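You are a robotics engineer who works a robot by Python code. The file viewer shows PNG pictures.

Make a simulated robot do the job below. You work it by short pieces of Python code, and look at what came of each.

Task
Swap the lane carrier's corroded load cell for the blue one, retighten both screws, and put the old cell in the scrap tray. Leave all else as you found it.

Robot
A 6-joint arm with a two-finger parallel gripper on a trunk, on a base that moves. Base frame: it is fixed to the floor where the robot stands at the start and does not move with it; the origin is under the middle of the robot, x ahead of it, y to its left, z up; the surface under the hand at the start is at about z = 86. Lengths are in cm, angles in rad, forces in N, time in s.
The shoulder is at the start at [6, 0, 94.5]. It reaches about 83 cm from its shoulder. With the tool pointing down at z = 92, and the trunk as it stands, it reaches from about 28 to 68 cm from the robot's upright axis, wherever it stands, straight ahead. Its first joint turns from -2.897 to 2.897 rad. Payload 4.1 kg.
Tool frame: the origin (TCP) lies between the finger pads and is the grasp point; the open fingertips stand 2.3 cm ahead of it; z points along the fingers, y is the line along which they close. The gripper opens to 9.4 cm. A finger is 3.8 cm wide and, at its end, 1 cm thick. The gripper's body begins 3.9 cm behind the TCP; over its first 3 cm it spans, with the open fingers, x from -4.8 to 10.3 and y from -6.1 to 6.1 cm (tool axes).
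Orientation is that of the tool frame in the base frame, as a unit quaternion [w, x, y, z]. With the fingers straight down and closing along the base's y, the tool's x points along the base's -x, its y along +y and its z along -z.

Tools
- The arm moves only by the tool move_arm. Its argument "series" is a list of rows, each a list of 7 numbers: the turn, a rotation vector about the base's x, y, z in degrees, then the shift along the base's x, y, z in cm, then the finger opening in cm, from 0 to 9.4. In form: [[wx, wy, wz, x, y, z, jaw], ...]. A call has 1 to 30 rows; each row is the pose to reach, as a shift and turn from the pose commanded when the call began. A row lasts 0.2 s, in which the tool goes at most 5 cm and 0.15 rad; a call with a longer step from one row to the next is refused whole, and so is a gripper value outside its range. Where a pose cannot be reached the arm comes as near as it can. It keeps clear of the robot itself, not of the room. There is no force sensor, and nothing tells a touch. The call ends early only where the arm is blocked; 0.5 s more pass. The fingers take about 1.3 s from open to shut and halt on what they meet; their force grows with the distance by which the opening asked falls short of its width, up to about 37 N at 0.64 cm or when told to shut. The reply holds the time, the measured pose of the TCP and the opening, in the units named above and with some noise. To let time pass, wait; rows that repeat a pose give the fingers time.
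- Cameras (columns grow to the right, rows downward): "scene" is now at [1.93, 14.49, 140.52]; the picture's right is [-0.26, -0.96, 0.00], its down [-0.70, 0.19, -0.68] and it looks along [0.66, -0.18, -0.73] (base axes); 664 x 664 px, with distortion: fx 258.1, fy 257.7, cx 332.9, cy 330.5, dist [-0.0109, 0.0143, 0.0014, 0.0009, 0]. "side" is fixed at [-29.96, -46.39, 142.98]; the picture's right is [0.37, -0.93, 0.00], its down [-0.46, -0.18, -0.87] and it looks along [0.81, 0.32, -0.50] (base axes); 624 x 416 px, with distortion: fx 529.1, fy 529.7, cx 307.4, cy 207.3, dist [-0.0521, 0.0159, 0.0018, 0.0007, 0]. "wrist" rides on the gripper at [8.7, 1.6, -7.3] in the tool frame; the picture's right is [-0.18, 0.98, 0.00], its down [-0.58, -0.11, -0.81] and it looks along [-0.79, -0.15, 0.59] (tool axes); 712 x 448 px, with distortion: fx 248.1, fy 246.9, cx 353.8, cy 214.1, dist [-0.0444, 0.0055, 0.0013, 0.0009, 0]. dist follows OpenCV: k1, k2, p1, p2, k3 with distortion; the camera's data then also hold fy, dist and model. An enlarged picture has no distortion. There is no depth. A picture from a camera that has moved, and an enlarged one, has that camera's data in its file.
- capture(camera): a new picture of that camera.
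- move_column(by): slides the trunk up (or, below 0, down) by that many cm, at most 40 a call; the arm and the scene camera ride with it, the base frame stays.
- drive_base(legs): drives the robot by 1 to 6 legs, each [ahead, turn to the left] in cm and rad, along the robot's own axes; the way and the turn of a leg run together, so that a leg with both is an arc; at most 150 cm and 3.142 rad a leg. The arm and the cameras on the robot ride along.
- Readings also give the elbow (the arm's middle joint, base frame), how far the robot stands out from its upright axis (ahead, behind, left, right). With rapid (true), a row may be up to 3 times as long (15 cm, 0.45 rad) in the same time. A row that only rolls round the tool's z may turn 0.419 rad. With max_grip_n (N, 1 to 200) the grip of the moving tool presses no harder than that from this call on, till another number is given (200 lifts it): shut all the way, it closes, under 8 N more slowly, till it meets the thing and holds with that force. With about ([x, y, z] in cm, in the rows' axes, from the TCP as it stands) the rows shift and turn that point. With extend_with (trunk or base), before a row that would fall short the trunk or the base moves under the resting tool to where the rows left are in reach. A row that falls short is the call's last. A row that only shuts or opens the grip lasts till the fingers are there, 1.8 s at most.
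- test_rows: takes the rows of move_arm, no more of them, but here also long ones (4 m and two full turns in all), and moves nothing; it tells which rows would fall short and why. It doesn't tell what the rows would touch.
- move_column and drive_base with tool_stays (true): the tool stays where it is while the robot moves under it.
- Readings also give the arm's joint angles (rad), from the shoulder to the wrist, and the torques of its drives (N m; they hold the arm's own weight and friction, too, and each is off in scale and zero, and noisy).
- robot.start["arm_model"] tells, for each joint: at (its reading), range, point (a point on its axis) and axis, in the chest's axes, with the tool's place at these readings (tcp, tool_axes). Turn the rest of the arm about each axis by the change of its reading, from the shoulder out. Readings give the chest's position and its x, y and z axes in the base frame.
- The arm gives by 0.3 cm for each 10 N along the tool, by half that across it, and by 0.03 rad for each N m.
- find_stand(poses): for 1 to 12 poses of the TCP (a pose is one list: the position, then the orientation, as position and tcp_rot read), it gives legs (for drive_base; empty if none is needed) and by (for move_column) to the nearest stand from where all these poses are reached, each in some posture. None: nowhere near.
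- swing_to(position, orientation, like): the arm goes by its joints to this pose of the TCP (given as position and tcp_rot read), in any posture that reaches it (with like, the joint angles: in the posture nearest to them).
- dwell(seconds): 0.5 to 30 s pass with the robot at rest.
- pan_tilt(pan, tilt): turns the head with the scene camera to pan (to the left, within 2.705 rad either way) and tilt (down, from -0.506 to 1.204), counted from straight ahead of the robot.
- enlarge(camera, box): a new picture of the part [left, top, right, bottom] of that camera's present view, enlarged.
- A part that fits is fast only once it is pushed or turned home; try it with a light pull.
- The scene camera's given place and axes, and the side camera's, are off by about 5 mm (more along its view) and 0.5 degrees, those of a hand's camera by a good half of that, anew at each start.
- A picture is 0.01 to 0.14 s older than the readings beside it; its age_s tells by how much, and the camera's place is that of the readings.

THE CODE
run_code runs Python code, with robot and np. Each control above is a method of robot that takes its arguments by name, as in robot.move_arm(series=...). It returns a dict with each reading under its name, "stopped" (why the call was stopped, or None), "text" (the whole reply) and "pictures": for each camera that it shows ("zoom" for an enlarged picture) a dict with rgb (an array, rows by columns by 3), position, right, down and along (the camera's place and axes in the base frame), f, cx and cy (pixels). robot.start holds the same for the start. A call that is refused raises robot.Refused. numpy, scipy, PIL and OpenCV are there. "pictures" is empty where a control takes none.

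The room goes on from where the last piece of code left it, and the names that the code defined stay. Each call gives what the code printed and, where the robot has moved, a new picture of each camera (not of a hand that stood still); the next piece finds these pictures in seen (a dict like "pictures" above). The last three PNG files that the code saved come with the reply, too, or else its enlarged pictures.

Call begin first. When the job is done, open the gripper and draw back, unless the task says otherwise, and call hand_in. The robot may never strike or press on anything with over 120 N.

Request:
begin()

```text
The code runs in /workdir/runs/start0.
t: 0.0
position: [42.87, 4.3, 108.92]
tcp_rot: [0.001, 0.0, 1.0, 0.0]
opening: 9.39
joint angles: [-0.117, -0.014, 0.0, 1.665, 0.0, 1.492, 0.117]
joint torques: [-0.28, -9.98, 0.4, -7.17, 0.08, 0.11, -0.09]
elbow: [9.27, 0.32, 125.73]
trunk travel left (down, up): [-37.5, 21.5]
robot x, y, heading: [0.27, 0.32, -0.005]
stands out: [47.6, 25.5, 27.4, 26.8]
chest position: [-0.12, -0.02, 94.5]
chest axes: [[1.0, 0.0, 0.0], [0.0, 1.0, -0.0001], [0.0, 0.0001, 1.0]]
head pan, tilt: [-0.265, 0.819]
at 0 s; pictures: scene, wrist, side
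```

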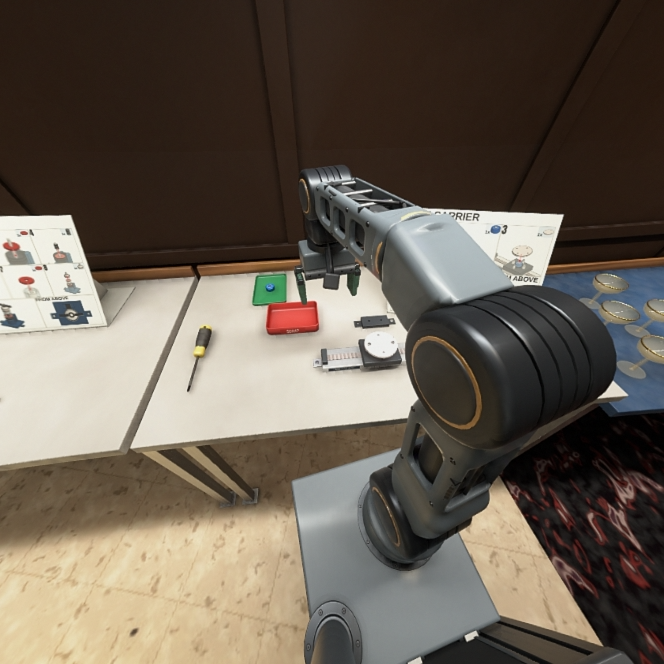

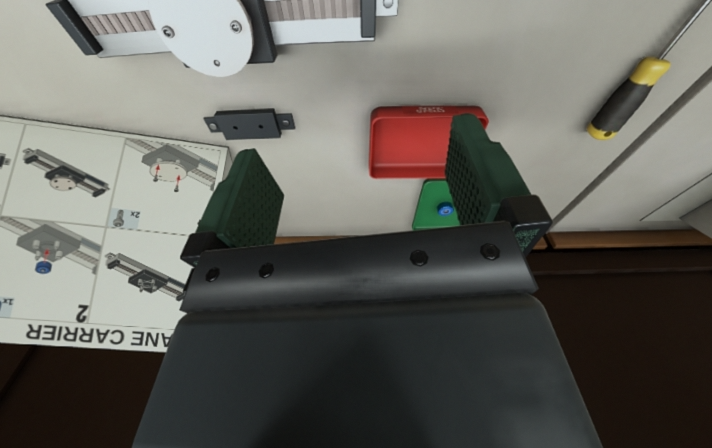

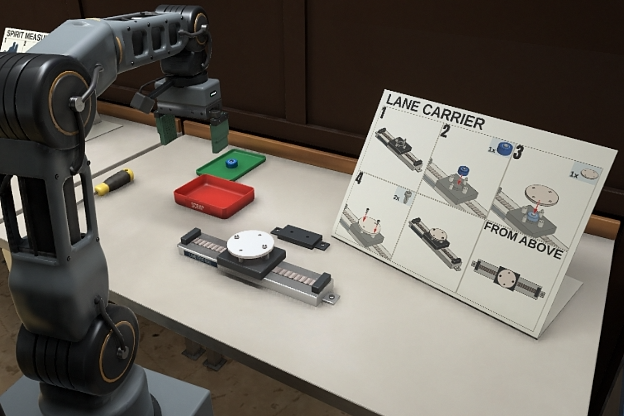

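```python
from PIL import Image
print(robot.start.keys())
print(robot.start['arm_model'])
r=robot.enlarge(camera='side', box=[330,80,624,340]); Image.fromarray(r['pictures']['zoom']['rgb']).save('a.png')
r=robot.enlarge(camera='side', box=[170,200,350,320]); Image.fromarray(r['pictures']['zoom']['rgb']).save('b.png')
r=robot.enlarge(camera='wrist', box=[100,0,320,150]); Image.fromarray(r['pictures']['zoom']['rgb']).save('c.png')
print({k:v for k,v in r['pictures']['zoom'].items() if k!='rgb'}, r['pictures']['zoom']['rgb'].shape)
print({k:v for k,v in robot.start['pictures']['wrist'].items() if k!='rgb'})
```

```text
dict_keys(['stopped', 'text', 't', 'position', 'tcp_rot', 'opening', 'joint angles', 'joint torques', 'elbow', 'trunk travel left (down, up)', 'robot x, y, heading', 'stands out', 'chest position', 'chest axes', 'head pan, tilt', 'pictures', 'arm_model'])
{'at': [-0.11746, -0.01466, 0.0, 1.66487, 0.0, 1.49138, 0.11746], 'range': [[-2.86234, 2.86234], [-1.46608, 2.05949], [0.0, 0.0], [0.03491, 2.56563], [-2.86234, 2.86234], [-2.00713, 2.00713], [-3.00197, 3.00197]], 'point': [[6.0, -0.01, -16.08], [6.0, -0.01, 0.01], [5.87, -0.02, 9.37], [9.15, 0.36, 31.27], [20.1, 1.66, 34.03], [42.78, 4.33, 32.21], [42.78, 4.33, 25.21]], 'axis': [[0.0, 0.0001, -1.0], [-0.1173, 0.9931, 0.0001], [0.0, 0.0, 0.0], [-0.1173, 0.9931, 0.0001], [0.99, 0.1169, -0.0793], [-0.1173, 0.9931, 0.0], [0.0, 0.0, -1.0]], 'slides': [False, False, False, False, False, False, False], 'tcp': [42.78, 4.33, 14.51], 'tool_axes': [[-1.0, 0.0, 0.0], [0.0, 1.0, 0.0], [0.0, 0.0, -1.0]]}
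{'position': array([ 33.88,   6.09, 116.36]), 'right': array([ 1.849e-01,  9.827e-01, -4.000e-04]), 'down': array([ 0.582 , -0.1091,  0.8058]), 'along': array([ 0.7919, -0.1493, -0.5922]), 'f': 662.0, 'cx': 767.4, 'cy': 621.5, 'age_s': 0.023} (449, 712, 3)
{'position': array([ 33.88,   6.09, 116.36]), 'right': array([ 1.849e-01,  9.827e-01, -4.000e-04]), 'down': array([ 0.582 , -0.1091,  0.8058]), 'along': array([ 0.7919, -0.1493, -0.5922]), 'f': 248.1, 'cx': 353.8, 'cy': 214.1, 'fy': 246.9, 'dist': array([-0.0444,  0.0055,  0.0013,  0.0009,  0.    ]), 'model': 'radial', 'age_s': 0.023}
at 0 s; pictures: a.png, b.png, c.png
```

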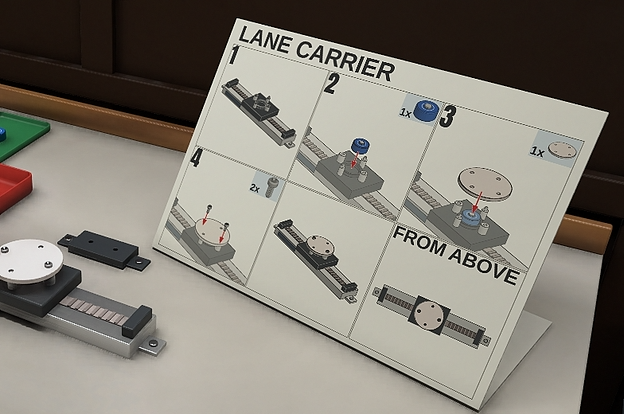

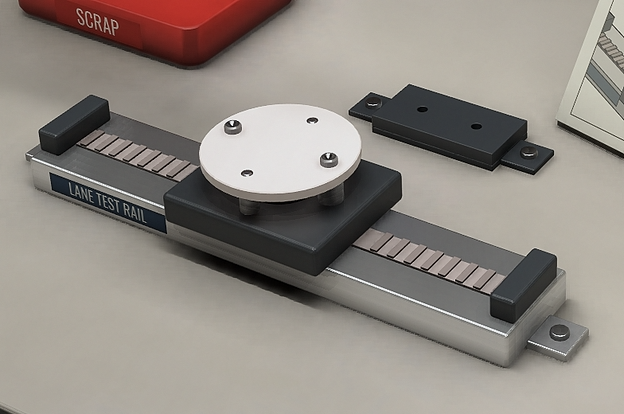

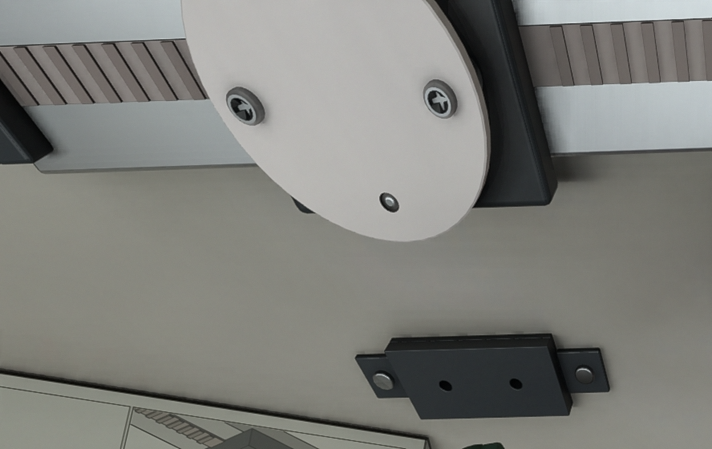

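```python
def zoom(cam, box, fn):
    r=robot.enlarge(camera=cam, box=box); p=r['pictures']['zoom']; Image.fromarray(p['rgb']).save(fn); return p
zoom('side',[415,120,520,210],'a.png');zoom('side',[485,140,615,240],'b.png');zoom('side',[335,170,475,280],'c.png')
```

```text
at 0 s; pictures: a.png, b.png, c.png
```

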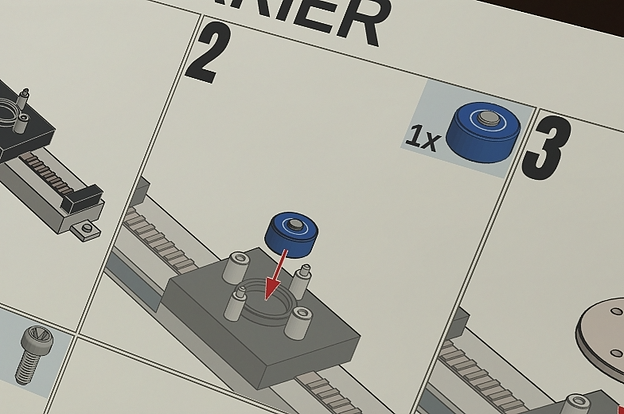

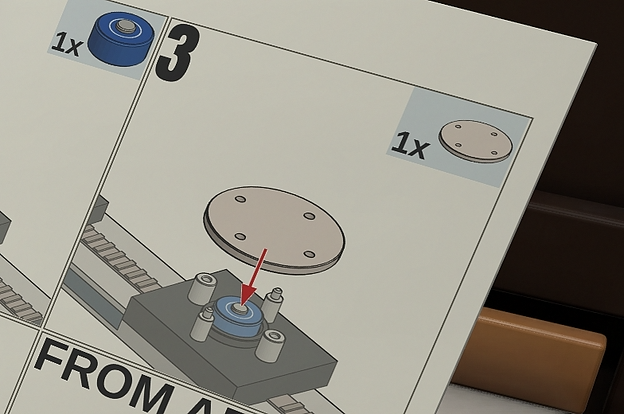

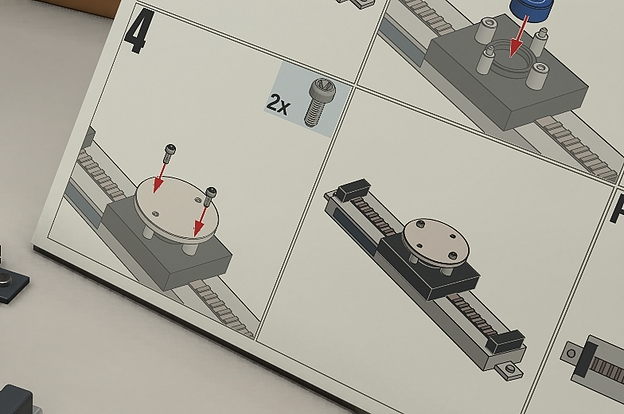

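```python
zoom('side',[160,135,280,225],'a.png');zoom('scene',[160,310,250,400],'b.png');zoom('wrist',[560,0,712,150],'c.png')
```

```text
at 0 s; pictures: a.png, b.png, c.png
```

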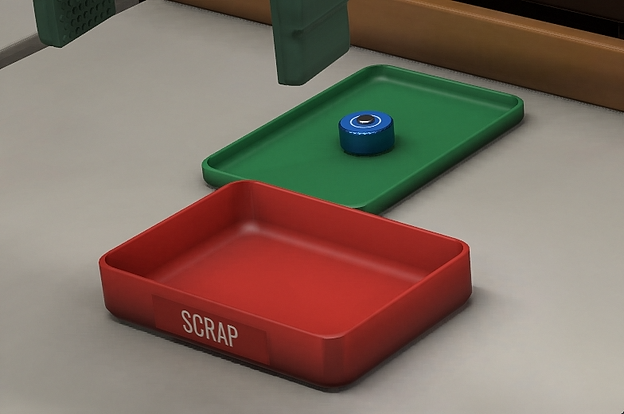

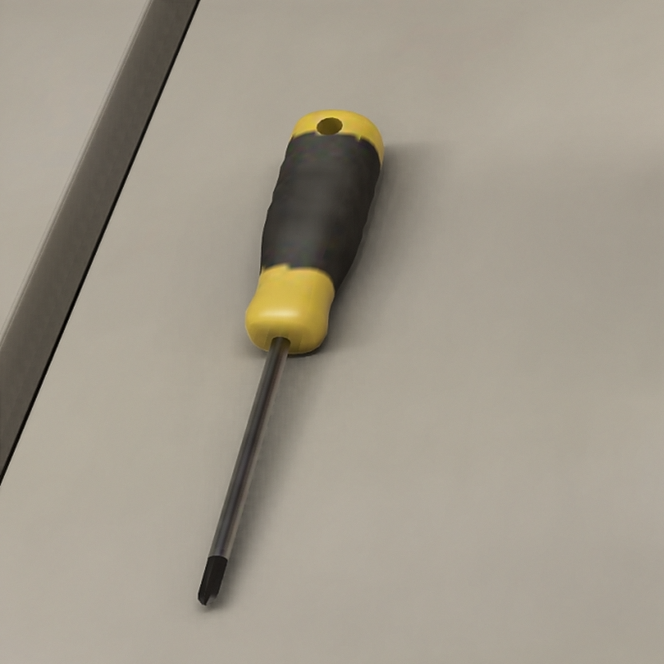

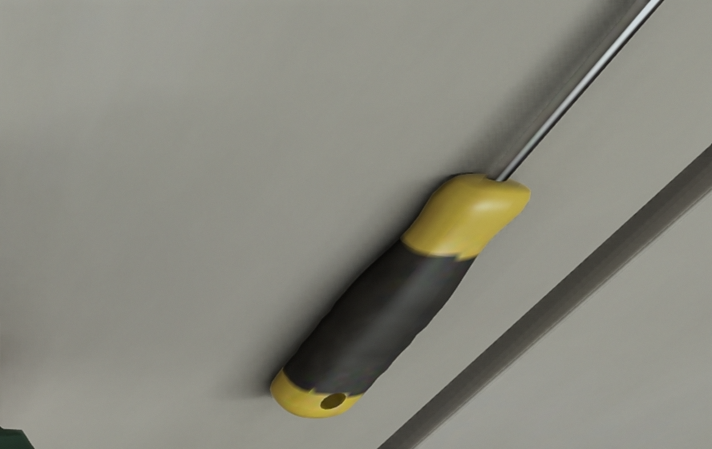

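```python
import time, cv2
from scipy.spatial.transform import Rotation as Rot, Slerp
from scipy.optimize import least_squares
np.set_printoptions(precision=3, suppress=True, linewidth=150)
def q2R(q): return Rot.from_quat([q[1],q[2],q[3],q[0]]).as_matrix()
def R2q(R):
    q=Rot.from_matrix(R).as_quat(); return [q[3],q[0],q[1],q[2]]
def camK(p):
    return np.array([[p['f'],0,p['cx']],[0,p.get('fy',p['f']),p['cy']],[0,0,1.]]), np.array(p.get('dist',np.zeros(5)),float)
def camR(p):
    M=np.array([p['right'],p['down'],p['along']]).T
    U,_,Vt=np.linalg.svd(M); return U@Vt
def nrm(p,uv):
    K,d=camK(p); x=cv2.undistortPoints(np.array(uv,float).reshape(-1,1,2),K,d).reshape(-1,2); return x
def ray(p,uv):
    x=nrm(p,uv)[0]; v=camR(p)@np.array([x[0],x[1],1]); return np.array(p['position'],float), v/np.linalg.norm(v)
def onz(p,uv,z):
    o,v=ray(p,uv); return o+v*(z-o[2])/v[2]
def proj(p,X):
    K,d=camK(p); Xc=(np.array(X,float).reshape(-1,3)-p['position'])@camR(p)
    return cv2.projectPoints(Xc,np.zeros(3),np.zeros(3),K,d)[0].reshape(-1,2)
def tri(obs):
    A=np.zeros((3,3));b=np.zeros(3);rs=[ray(p,uv) for p,uv in obs]
    for o,v in rs:
        M=np.eye(3)-np.outer(v,v);A+=M;b+=M@o
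    X=np.linalg.solve(A,b); return X,[np.linalg.norm(np.cross(X-o,v)) for o,v in rs]
S=robot.start['pictures']
pa=zoom('side',[170,200,350,320],'a.png'); pb=zoom('wrist',[100,0,320,150],'b.png'); pc=zoom('scene',[305,300,415,390],'c.png')
for n,a,b in [('scrL',(233,126),(439,98)),('scrR',(329,158),(243,105)),('pinfar',(312,120),(389,202)),('hL',(422,109),(516,383)),('hR',(477,126),(445,385))]:
    print(n,tri([(pa,a),(pb,b)]))
print('blue',tri([(S['side'],(232,161)),(S['wrist'],(445,208)),(S['scene'],(270,286))]))
for uv in [(188,391),(198,356),(207,326),(133,449),(410,420),(200,277),(625,398)]:
    print(uv,onz(S['scene'],uv,86.5))
```

```text
scrL (array([38.837, -5.12 , 91.648]), [np.float64(0.17829631315177707), np.float64(0.178296313151766)])
scrR (array([ 37.885, -11.099,  91.713]), [np.float64(0.1923011400135656), np.float64(0.19230114001357754)])
pinfar (array([41.176, -8.546, 91.441]), [np.float64(0.15185844784222804), np.float64(0.15185844784222818)])
hL (array([ 51.339, -10.365,  86.547]), [np.float64(0.1609828717108608), np.float64(0.16098287171085113)])
hR (array([ 50.78 , -14.006,  86.568]), [np.float64(0.1787865255610719), np.float64(0.17878652556105412)])
blue (array([75.511, 16.505, 86.92 ]), [np.float64(0.29742667286563196), np.float64(0.5987871058015107), np.float64(0.31330513231936774)])
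(188, 391) [40.884 39.287 86.5  ]
(198, 356) [51.224 37.874 86.5  ]
(207, 326) [62.194 36.251 86.5  ]
(133, 449) [29.899 48.452 86.5  ]
(410, 420) [20.738 -7.919 86.5  ]
(200, 277) [88.627 40.178 86.5  ]
(625, 398) [ 13.004 -57.546  86.5  ]
at 0 s; pictures: a.png, b.png, c.png
```

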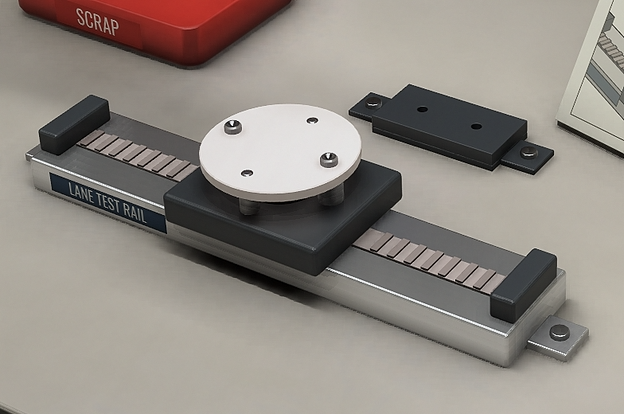

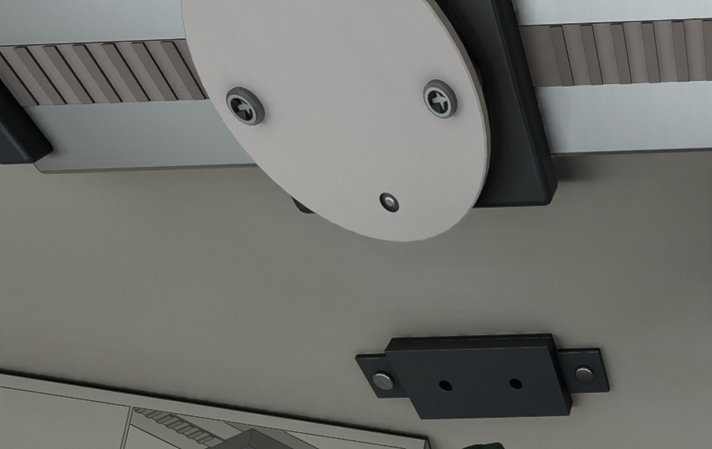

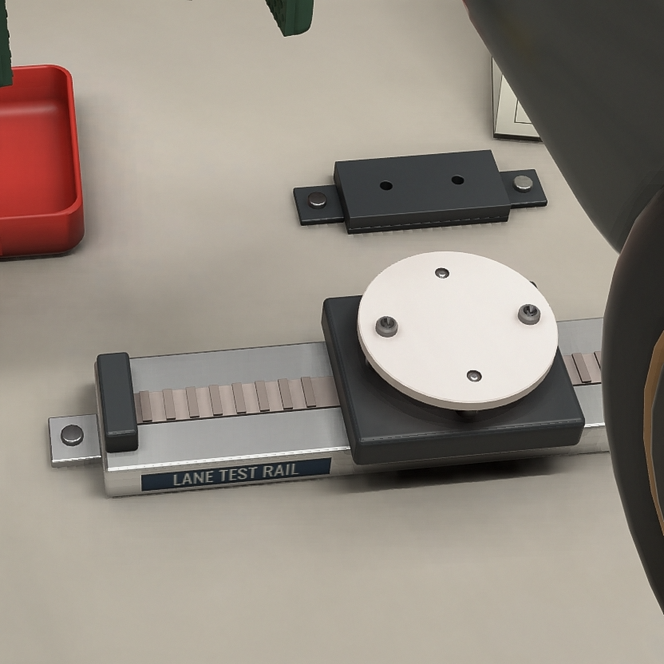

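```python
R0=np.diag([-1.,1,-1])
def Rz(d): return Rot.from_euler('z',d,degrees=True).as_matrix()
def Ry(d): return Rot.from_euler('y',d,degrees=True).as_matrix()
def Rx(d): return Rot.from_euler('x',d,degrees=True).as_matrix()
class St: pass
st=St(); st.p=np.array(robot.start['position'],float); st.R=R0.copy(); st.jaw=9.4; st.last=robot.start
def show(r):
    Rm=q2R(r['tcp_rot']); e=Rot.from_matrix(Rm@st.R.T).as_rotvec(degrees=True)
    print('t',r['t'],'pos',np.array(r['position']),'err',np.array(r['position'])-st.p,'rerr',e,'open',r['opening'],'stop',r['stopped'])
    print('   q',np.array(r['joint angles']),'tau',np.array(r['joint torques']))
def send(poses,verbose=True,**kw):
    # poses: list of (p,R,jaw) absolute
    for i in range(0,len(poses),30):
        ch=poses[i:i+30]
        rows=[list(Rot.from_matrix(R@st.R.T).as_rotvec(degrees=True))+list(np.array(p)-st.p)+[j] for p,R,j in ch]
        rows=[[float(x) for x in row] for row in rows]
        r=robot.move_arm(series=rows,**kw)
        st.p,st.R,st.jaw=np.array(ch[-1][0],float),np.array(ch[-1][1]),ch[-1][2]; st.last=r
        if r['stopped']:
            print('STOPPED',r['text']); show(r); return r
    if verbose: show(r)
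    return r
def path(p0,Ra,p1,Rb,jaw,v=3.0,w=7.0,about=None):
    rv=Rot.from_matrix(Rb@Ra.T).as_rotvec(); 
    n=max(1,int(np.ceil(max(np.linalg.norm(np.array(p1)-p0)/v,np.degrees(np.linalg.norm(rv))/w))))
    return [(p0+(np.array(p1)-p0)*k/n,Rot.from_rotvec(rv*k/n).as_matrix()@Ra,jaw) for k in range(1,n+1)]
def go(p=None,R=None,jaw=None,v=3.0,w=7.0,hold=0,verbose=True,**kw):
    p=st.p if p is None else np.array(p,float); R=st.R if R is None else R; jaw=st.jaw if jaw is None else jaw
    P=path(st.p,st.R,p,R,jaw,v,w); P+=[P[-1]]*hold
    return send(P,verbose,**kw)
def cap(cam='wrist'):
    r=robot.capture(camera=cam); return r['pictures'][cam], r
def save(p,fn): Image.fromarray(p['rgb'] if isinstance(p,dict) else p).save(fn)
def zat(cam,X,half,fn=None,base=None):
    # enlarged picture round world point X
    if base is None: base,_=cap(cam)
    u,v=proj(base,X)[0]; H,W=base['rgb'].shape[:2]; hw=half*W/H
    u=min(max(u,hw),W-hw); v=min(max(v,half),H-half)
    r=robot.enlarge(camera=cam,box=[int(round(u-hw)),int(round(v-half)),int(round(u+hw)),int(round(v+half))])
    p=r['pictures']['zoom']; p['reading']={k:x for k,x in r.items() if k!='pictures'}
    if fn: save(p,fn)
    return p
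r=go([35,-6,106])
print(r.keys()); print(r['text'])
C=np.array([38.4,-8.1,91.5])
p=zat('wrist',C,45,'a.png'); print(p['reading'])
```

```text
t 1.5 pos [ 35.07  -6.12 105.66] err [ 0.07 -0.12 -0.34] rerr [ 0.    -0.115  0.   ] open 9.39 stop None
   q [ 0.209 -0.248  0.     1.991  0.002  1.396 -0.211] tau [-0.84 -5.72  0.41 -7.46  0.01  0.2  -0.02]
dict_keys(['stopped', 'text', 't', 'position', 'tcp_rot', 'opening', 'joint angles', 'joint torques', 'elbow', "joints allow a turn about the tool's z of", 'trunk travel left (down, up)', 'robot x, y, heading', 'stands out', 'chest position', 'chest axes', 'head pan, tilt', 'pictures'])
t: 1.5
position: [35.07, -6.12, 105.66]
tcp_rot: [0.001, 0.0, 1.0, 0.0]
opening: 9.39
joint angles: [0.209, -0.248, 0.0, 1.991, 0.002, 1.396, -0.211]
joint torques: [-0.84, -5.72, 0.41, -7.46, 0.01, 0.2, -0.02]
elbow: [2.18, 0.93, 125.58]
joints allow a turn about the tool's z of: [3.142, -2.793]
trunk travel left (down, up): [-37.5, 21.5]
robot x, y, heading: [0.27, 0.32, -0.005]
stands out: [39.8, 25.5, 27.4, 26.8]
chest position: [-0.11, -0.02, 94.5]
chest axes: [[1.0, 0.0, -0.0001], [0.0, 1.0, -0.0001], [0.0001, 0.0001, 1.0]]
head pan, tilt: [-0.265, 0.819]
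{'stopped': None, 'text': '4.78 times; it has an f, cx and cy of its own', '4.78 times; it has an f, cx and cy of its own': ''}
at 2 s; pictures: scene, wrist, side, a.png
```

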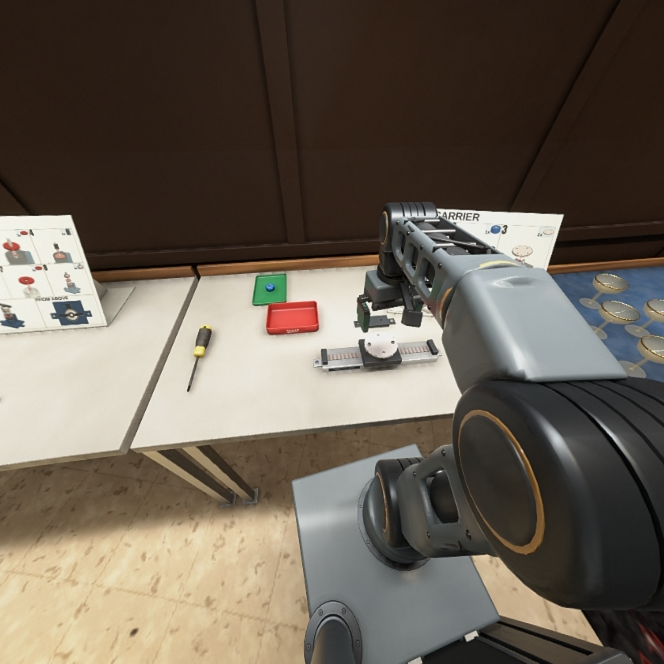

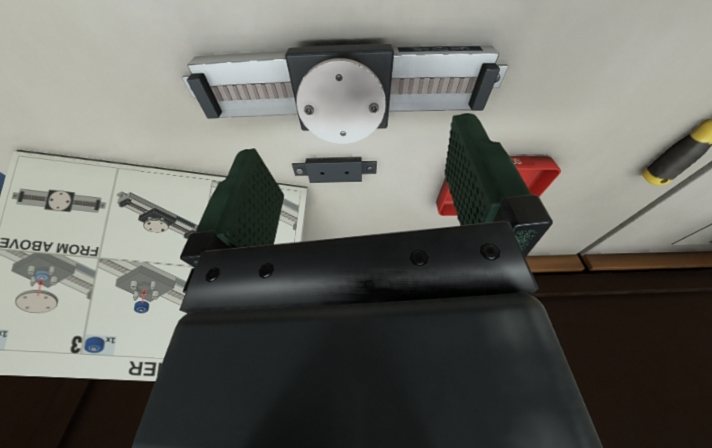

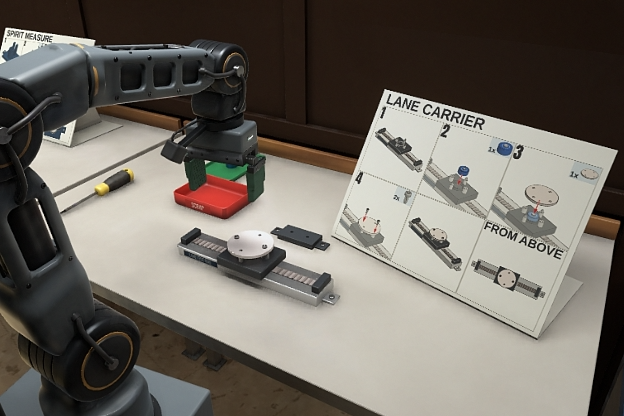

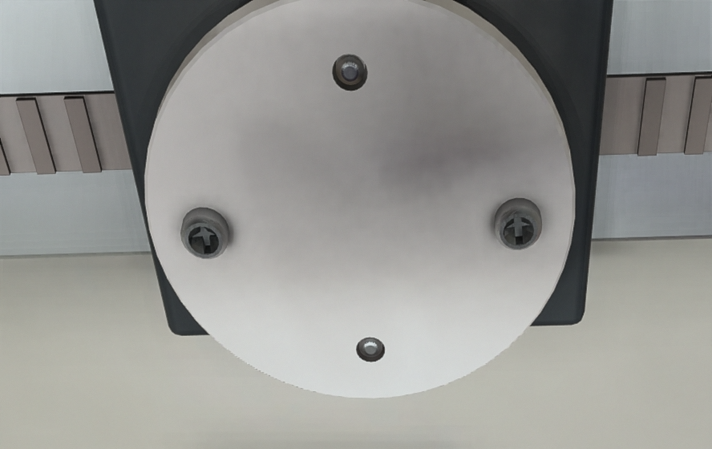

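```python
for i in range(5):
    p,r=cap(); print(r.keys() if i==0 else '', r.get('position'), r.get('tcp_rot'), p['position'], p['along'], p['right'])
for i in range(4):
    r=robot.dwell(seconds=0.5); show(r)
```

```text
dict_keys(['stopped', 'text', 'taken', 'pictures']) None None [ 26.16  -4.56 113.06] [ 0.792 -0.147 -0.592] [0.183 0.983 0.002]
 None None [ 26.16  -4.56 113.06] [ 0.792 -0.147 -0.592] [0.183 0.983 0.002]
 None None [ 26.16  -4.56 113.06] [ 0.792 -0.147 -0.592] [0.183 0.983 0.002]
 None None [ 26.16  -4.56 113.06] [ 0.792 -0.147 -0.592] [0.183 0.983 0.002]
 None None [ 26.16  -4.56 113.06] [ 0.792 -0.147 -0.592] [0.183 0.983 0.002]
t 2.0 pos [ 35.09  -6.09 105.69] err [ 0.09 -0.09 -0.31] rerr [ 0.    -0.115  0.   ] open 9.39 stop None
   q [ 0.208 -0.246  0.     1.99   0.     1.398 -0.208] tau [-0.47 -5.59  0.43 -7.37  0.04  0.12 -0.04]
t 2.5 pos [ 35.09  -6.09 105.69] err [ 0.09 -0.09 -0.31] rerr [ 0.    -0.115  0.   ] open 9.39 stop None
   q [ 0.208 -0.246  0.     1.99   0.     1.398 -0.208] tau [-0.2  -6.11  0.46 -7.14  0.1   0.1  -0.09]
t 3.0 pos [ 35.09  -6.09 105.69] err [ 0.09 -0.09 -0.31] rerr [ 0.    -0.115  0.   ] open 9.39 stop None
   q [ 0.208 -0.246  0.     1.99   0.     1.398 -0.208] tau [-0.19 -5.96  0.58 -7.19  0.08  0.11 -0.05]
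t 3.5 pos [ 35.09  -6.09 105.69] err [ 0.09 -0.09 -0.31] rerr [ 0.    -0.115  0.   ] open 9.39 stop None
   q [ 0.208 -0.246  0.     1.99   0.     1.398 -0.208] tau [-0.38 -6.05  0.39 -7.05  0.06  0.14 -0.05]
at 4 s; pictures: scene, wrist, side
```

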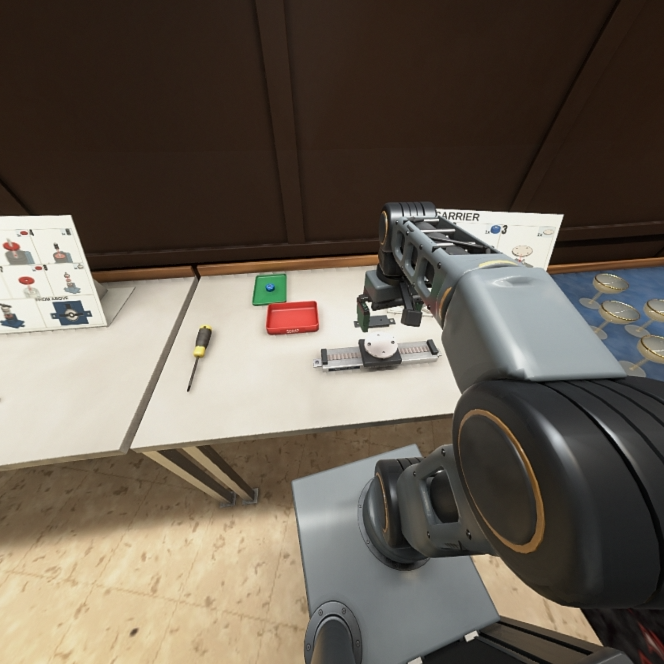

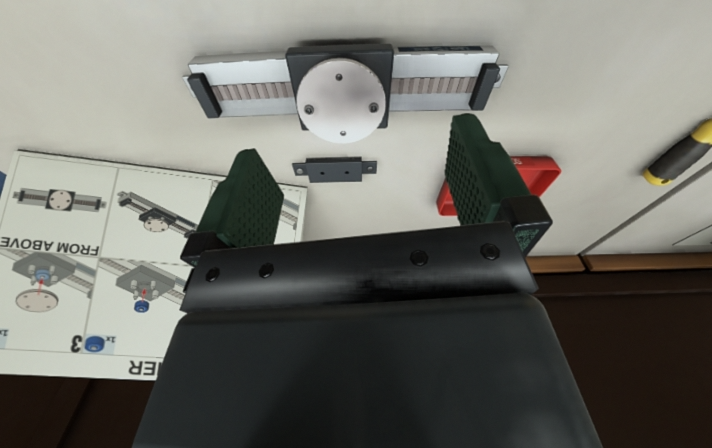

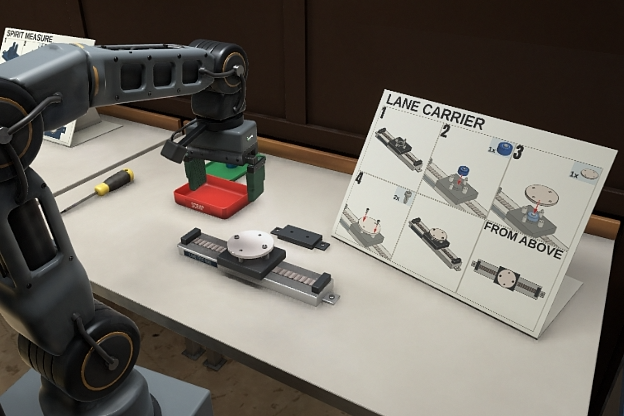

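```python
cal=[]
def rollto(yaw,p=None,jaw=None,base=R0,verbose=True):
    # go to yaw (deg about base z relative to R0), tracking unwrapped st.yaw
    p=st.p if p is None else np.array(p,float); jaw=st.jaw if jaw is None else jaw
    d=yaw-st.yaw; dist=np.linalg.norm(p-st.p)
    n=max(1,int(np.ceil(max(abs(d)/(8 if dist>1e-6 else 20),dist/3))))
    P=[(st.p+(p-st.p)*k/n,Rz(st.yaw+d*k/n)@base,jaw) for k in range(1,n+1)]
    st.yaw=yaw
    out=None
    step=max(1,int(170/max(abs(d)/n,1e-6))); step=min(step,30)
    for i in range(0,n,step):
        out=send(P[i:i+step],verbose and i+step>=n)
        if out['stopped']: break
    return out
st.yaw=0
def calshot(X=C,half=50):
    r=robot.dwell(seconds=0.5)
    b,_=cap(); z=zat('wrist',X,half,base=b)
    cal.append(dict(cmd=(st.p.copy(),st.R.copy()),read=(np.array(r['position']),q2R(r['tcp_rot'])),q=r['joint angles'],full=b,z=z))
    Rm=st.R
    print(len(cal)-1,'read-cmd',np.array(r['position'])-st.p,'cam-cmd tool',Rm.T@(b['position']-st.p),'camrot',Rot.from_matrix(Rm.T@camR(b)).as_rotvec(degrees=True),'rerr',Rot.from_matrix(q2R(r['tcp_rot'])@st.R.T).as_rotvec(degrees=True))
calshot()
for yaw,p in [(0,[37,-8,99]),(0,[40,-3,101]),(50,[38,-8,100]),(100,[38,-8,100]),(150,[38.5,-8,100]),(-50,[38,-8,100]),(-100,[38,-8,100]),(-150,[38.5,-8,100])]:
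    rollto(yaw,p,verbose=False); calshot()
def sheet(ims,fn,cols=3,sc=1.0):
    ims=[(i['rgb'] if isinstance(i,dict) else i) for i in ims]
    h=max(i.shape[0] for i in ims); w=max(i.shape[1] for i in ims); rows=(len(ims)+cols-1)//cols
    M=np.zeros((h*rows,w*cols,3),np.uint8)
    for k,i in enumerate(ims): M[k//cols*h:k//cols*h+i.shape[0],k%cols*w:k%cols*w+i.shape[1]]=i
    if sc!=1: M=cv2.resize(M,None,fx=sc,fy=sc,interpolation=cv2.INTER_AREA)
    save(M,fn)
sheet([c['z'] for c in cal],'a.png',3,0.7)
```

```text
0 read-cmd [ 0.09 -0.09 -0.31] cam-cmd tool [ 8.81  1.49 -7.09] camrot [-38.771 -46.736  92.302] rerr [ 0.    -0.115  0.   ]
1 read-cmd [-0.4   0.21 -0.12] cam-cmd tool [ 9.08  1.76 -7.26] camrot [-38.745 -46.749  92.339] rerr [ 0.    -0.115  0.   ]
2 read-cmd [ 0.2   0.18 -0.16] cam-cmd tool [ 8.58  1.7  -7.19] camrot [-38.864 -46.81   92.329] rerr [ 0.    -0.115  0.   ]
3 read-cmd [0.05 0.25 0.17] cam-cmd tool [ 8.577  1.836 -7.45 ] camrot [-38.923 -46.813  92.243] rerr [ 0.152 -0.055 -0.202]
4 read-cmd [-0.12  0.22  0.01] cam-cmd tool [ 8.525  1.696 -7.44 ] camrot [-38.988 -46.705  92.256] rerr [0.147 0.176 0.139]
5 read-cmd [-0.16  0.1  -0.03] cam-cmd tool [ 8.544  1.718 -7.27 ] camrot [-39.1   -46.735  92.181] rerr [-0.081  0.14   0.204]
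6 read-cmd [-0.14  0.03  0.08] cam-cmd tool [ 8.865  1.616 -7.37 ] camrot [-38.856 -47.049  92.231] rerr [-0.104  0.048 -0.055]
7 read-cmd [-0.24 -0.05  0.03] cam-cmd tool [ 8.737  1.465 -7.36 ] camrot [-38.873 -46.898  91.928] rerr [-0.133  0.337  0.271]
8 read-cmd [-0.06  0.12  0.16] cam-cmd tool [ 8.591  1.519 -7.37 ] camrot [-38.982 -46.608  92.3  ] rerr [-0.251  0.051  0.018]
at 23 s; pictures: scene, wrist, side, a.png
```

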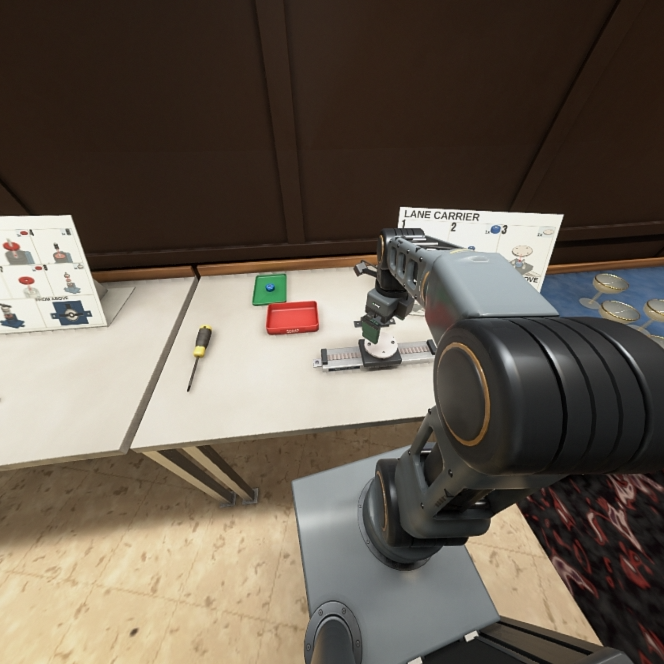

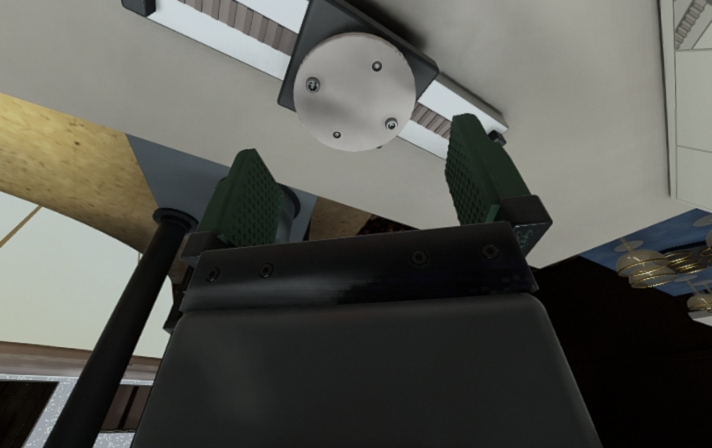

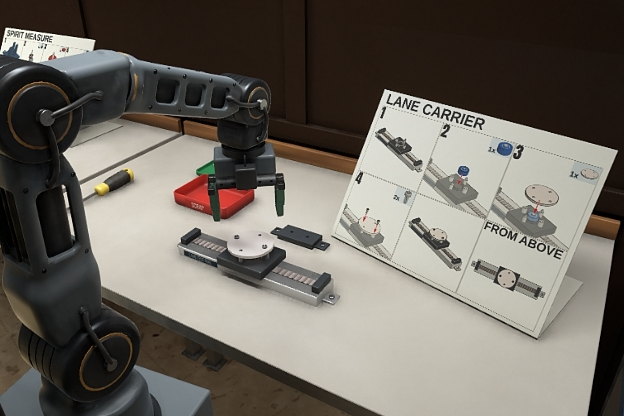

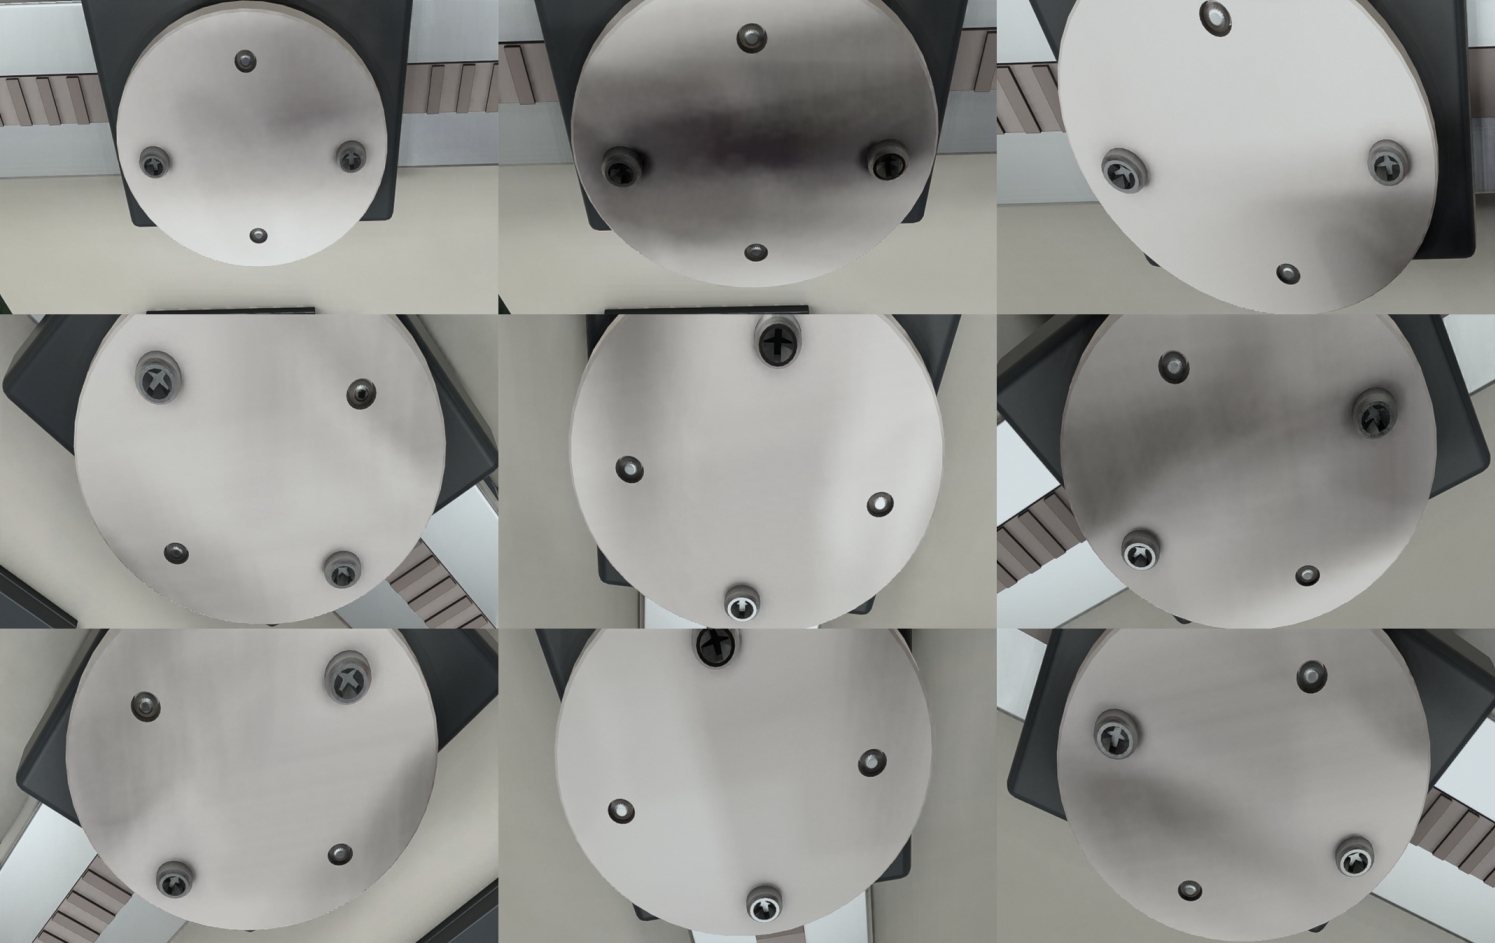

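```python
def blob(p,uv,rad=32,dark=True,thr=None):
    g=cv2.cvtColor(p['rgb'],cv2.COLOR_RGB2GRAY).astype(float); u,v=int(uv[0]),int(uv[1])
    # radial edge search, strongest outward brightening
    from scipy.ndimage import map_coordinates,gaussian_filter
    g=gaussian_filter(g,0.8); c=np.array(uv,float)
    for it in range(3):
        pts=[]
        for a in np.linspace(0,2*np.pi,48,endpoint=False):
            rr=np.arange(rad*0.3,rad,0.25); xs=c[0]+rr*np.cos(a); ys=c[1]+rr*np.sin(a)
            val=map_coordinates(g,[ys,xs],order=1,mode='nearest'); d=np.gradient(val)*(1 if dark else -1)
            k=np.argmax(d*np.sqrt(rr)); pts.append([xs[k],ys[k]])
        pts=np.array(pts,np.float32); e=cv2.fitEllipse(pts)
        for _ in range(3):
            Rm=Rz(-e[2])[:2,:2]; q=(pts-e[0])@Rm.T/(np.array(e[1])/2); res=abs(np.linalg.norm(q,axis=1)-1)
            e=cv2.fitEllipse(pts[res<=np.percentile(res,75)])
        c=np.array(e[0])
    return c,e
# montage picks: near pin, far pin, screw L, screw R
mp=[[(245,61),(258,236),(351,158),(154,164)],[(751,38),(756,252),(889,165),(622,172)],[(1215,18),(1288,273),(1388,165),(1124,175)],
[(361,394),(176,553),(343,573),(158,382)],[(880,504),(629,469),(741,608),(777,344)],[(1307,575),(1174,367),(1140,554),(1376,417)],
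[(145,706),(340,854),(349,681),(175,883)],[(621,811),(872,762),(716,647),(764,908)],[(1190,890),(1312,676),(1117,738),(1355,860)]]
crops=[]
for k,c in enumerate(cal):
    off=np.array([k%3*712,k//3*449]); c['pts']=[]
    im=c['z']['rgb'].copy()
    for j,uv in enumerate(mp[k]):
        uv=np.array(uv)/0.7-off
        if j<2:
            uv,e=blob(c['z'],uv,32)
        c['pts'].append(uv)
        cr=cv2.getRectSubPix(im,(80,80),(float(uv[0]),float(uv[1]))); cr=cv2.resize(cr,(160,160),interpolation=cv2.INTER_CUBIC)
        cv2.drawMarker(cr,(80,80),(255,0,0),cv2.MARKER_CROSS,10,1); crops.append(cr)
sheet(crops,'a.png',8)
Rc0=cal[0]['read'][1].T@camR(cal[0]['z']); tc0=np.array([8.7,1.6,-7.3])
def zp(p,Rw,tw,X):
    Xc=(np.array(X).reshape(-1,3)-tw)@Rw; return np.c_[p['f']*Xc[:,0]/Xc[:,2]+p['cx'],p['f']*Xc[:,1]/Xc[:,2]+p['cy']]
def fit(key):
    def res(x):
        Rc=Rot.from_rotvec(x[:3]).as_matrix()@Rc0; tc=tc0+x[3:6]; X=x[6:].reshape(-1,3); out=[]
        for c in cal:
            p,R=c[key]; tw=p+R@tc; d=np.linalg.norm(X-tw,axis=1)[:,None]
            out+=list(((zp(c['z'],R@Rc,tw,X)-np.array(c['pts']))*d/c['z']['f']).ravel())
        return np.r_[out,x[3:6]*0.1,x[:3]*5]
    x0=np.r_[np.zeros(6),35.5,-7.7,91.4,41.2,-8.5,91.4,38.8,-5.1,91.7,37.9,-11.1,91.7]
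    s=least_squares(res,x0); print(key,np.degrees(s.x[:3]),s.x[3:6],'\n',s.x[6:].reshape(-1,3),'rms',np.sqrt(np.mean(s.fun[:-6]**2))); print(s.fun[:-6].reshape(len(cal),-1)); return s
s=fit('cmd'); s2=fit('read')
```

```text
cmd [ 1.302  0.215 -0.019] [-0.535  0.247 -0.   ] 
 [[ 35.83   -7.637  92.289]
 [ 41.087  -8.426  92.348]
 [ 38.885  -5.208  92.605]
 [ 38.041 -10.851  92.623]] rms 0.08519545946621482
[[-0.042  0.028 -0.018 -0.087 -0.111  0.03   0.044 -0.025]
 [-0.004 -0.274  0.031 -0.176  0.029 -0.211 -0.031 -0.261]
 [-0.047  0.053 -0.052 -0.041 -0.148  0.038 -0.013 -0.044]
 [ 0.043  0.17   0.073  0.144  0.049  0.187  0.025  0.157]
 [-0.063  0.066 -0.069  0.06  -0.04   0.038 -0.109  0.045]
 [ 0.104 -0.029  0.066 -0.039  0.081 -0.048  0.051 -0.022]
 [ 0.017  0.004  0.052  0.096  0.013  0.042 -0.002  0.066]
 [ 0.034  0.035  0.041  0.072 -0.036 -0.046  0.063  0.077]
 [ 0.027 -0.042  0.005 -0.036 -0.07  -0.066  0.048  0.029]]
read [-0.169  0.037  0.197] [ 0.202  0.033 -0.437] 
 [[ 35.513  -7.487  91.662]
 [ 41.139  -8.396  91.647]
 [ 38.801  -4.938  91.972]
 [ 37.852 -10.94   91.958]] rms 0.05423184311521886
[[-0.004 -0.045 -0.008 -0.011  0.008  0.023 -0.024  0.018]
 [-0.056  0.052 -0.059  0.019 -0.101  0.01  -0.049  0.01 ]
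 [ 0.025  0.02   0.021  0.017 -0.013  0.045 -0.007  0.004]
 [ 0.048 -0.117  0.053 -0.111  0.043 -0.107  0.038 -0.106]
 [-0.068  0.034 -0.08   0.014 -0.044  0.002 -0.07   0.011]
 [ 0.027  0.064  0.05   0.044  0.047  0.061 -0.016  0.064]
 [ 0.044  0.023  0.035  0.027  0.007  0.038  0.021  0.03 ]
 [ 0.061 -0.054  0.099 -0.061  0.059 -0.149  0.088 -0.059]
 [-0.024  0.038 -0.05   0.059 -0.053  0.081 -0.058  0.026]]
at 23 s; pictures: a.png
```

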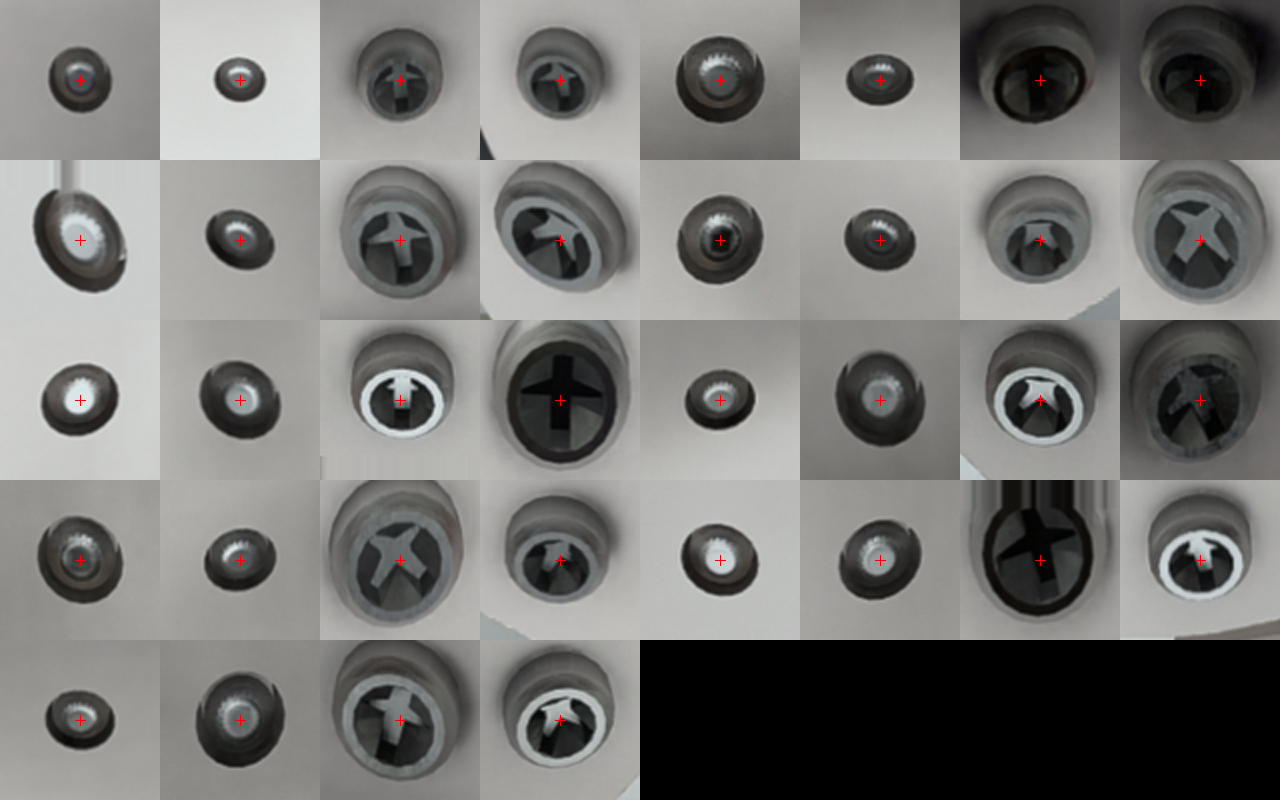

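```python
rollto(0,[38,-8,103],verbose=False)
F={'pn':[35.5,-7.5,91.4],'pf':[41.14,-8.4,91.4],'hL':[51.3,-10.3,86.6],'hR':[50.8,-14,86.6]}
cal2=[]
def calshot2():
    r=robot.dwell(seconds=0.5); b,_=cap(); d=dict(cmd=(st.p.copy(),st.R.copy()),read=(np.array(r['position']),q2R(r['tcp_rot'])),q=r['joint angles'],full=b,z={},chest=r['chest position'])
    for n,X in F.items():
        u,v=proj(b,X)[0]
        if 5<u<707 and 5<v<300: d['z'][n]=zat('wrist',X,37,base=b)
    cal2.append(d); print(len(cal2)-1,'read-cmd',d['read'][0]-st.p,Rot.from_matrix(d['read'][1]@st.R.T).as_rotvec(degrees=True),r['joint angles'],r['chest position'])
views=[([40,-8,101],R0),([43,-9,100],Ry(25)@R0),([45,-10,99],Ry(40)@R0),([40,-2,101],Rx(-30)@R0),([40,-14,101],Rx(30)@R0),([37,-8,103],Ry(-15)@R0),([42,-6,102],Rz(-45)@Ry(20)@R0),([41,-10,102],Rz(35)@Ry(20)@R0),([41,-8,108],R0)]
for p,R in views:
    r=go(p,R,verbose=False)
    if r['stopped']: break
    calshot2()
sheet([c['full'] for c in cal2],'a.png',3,0.7)
```

```text
0 read-cmd [-0.12  0.1  -0.08] [ 0.    -0.115  0.   ] [0.229, -0.065, 0.0, 1.957, 0.0, 1.246, -0.23] [-0.12, -0.03, 94.5]
1 read-cmd [0.02 0.09 0.16] [ 0.    -0.042  0.   ] [0.197, 0.281, 0.0, 1.614, -0.084, 1.674, -0.188] [-0.12, -0.03, 94.5]
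2 read-cmd [-0.15 -0.1   0.07] [ 0.039 -0.014  0.108] [0.199, 0.499, 0.0, 1.401, -0.136, 1.925, -0.202] [-0.12, -0.03, 94.5]
3 read-cmd [ 0.02 -0.21  0.29] [ 0.344 -0.081  0.14 ] [-0.192, -0.051, 0.0, 2.005, -0.525, 1.328, 0.354] [-0.12, -0.02, 94.5]
4 read-cmd [-0.16  0.18 -0.02] [0.018 0.111 0.03 ] [0.59, 0.145, 0.0, 1.789, 0.428, 1.525, -0.679] [-0.12, -0.03, 94.5]
5 read-cmd [-0.08  0.14  0.07] [ 0.015  0.068 -0.114] [0.29, -0.309, 0.0, 2.143, 0.084, 1.059, -0.318] [-0.12, -0.02, 94.5]
6 read-cmd [-0.23  0.16  0.21] [-0.069 -0.027 -0.002] [0.246, 0.143, 0.0, 1.716, 0.175, 1.585, 0.513] [-0.12, -0.03, 94.5]
7 read-cmd [0.02 0.06 0.07] [-0.241 -0.046 -0.225] [0.159, 0.115, 0.0, 1.754, -0.244, 1.532, -0.724] [-0.12, -0.03, 94.5]
8 read-cmd [-0.08  0.05 -0.04] [ 0. -0. -0.] [0.223, -0.056, 0.0, 1.737, 0.0, 1.461, -0.223] [-0.12, -0.03, 94.5]
at 47 s; pictures: scene, wrist, side, a.png
```

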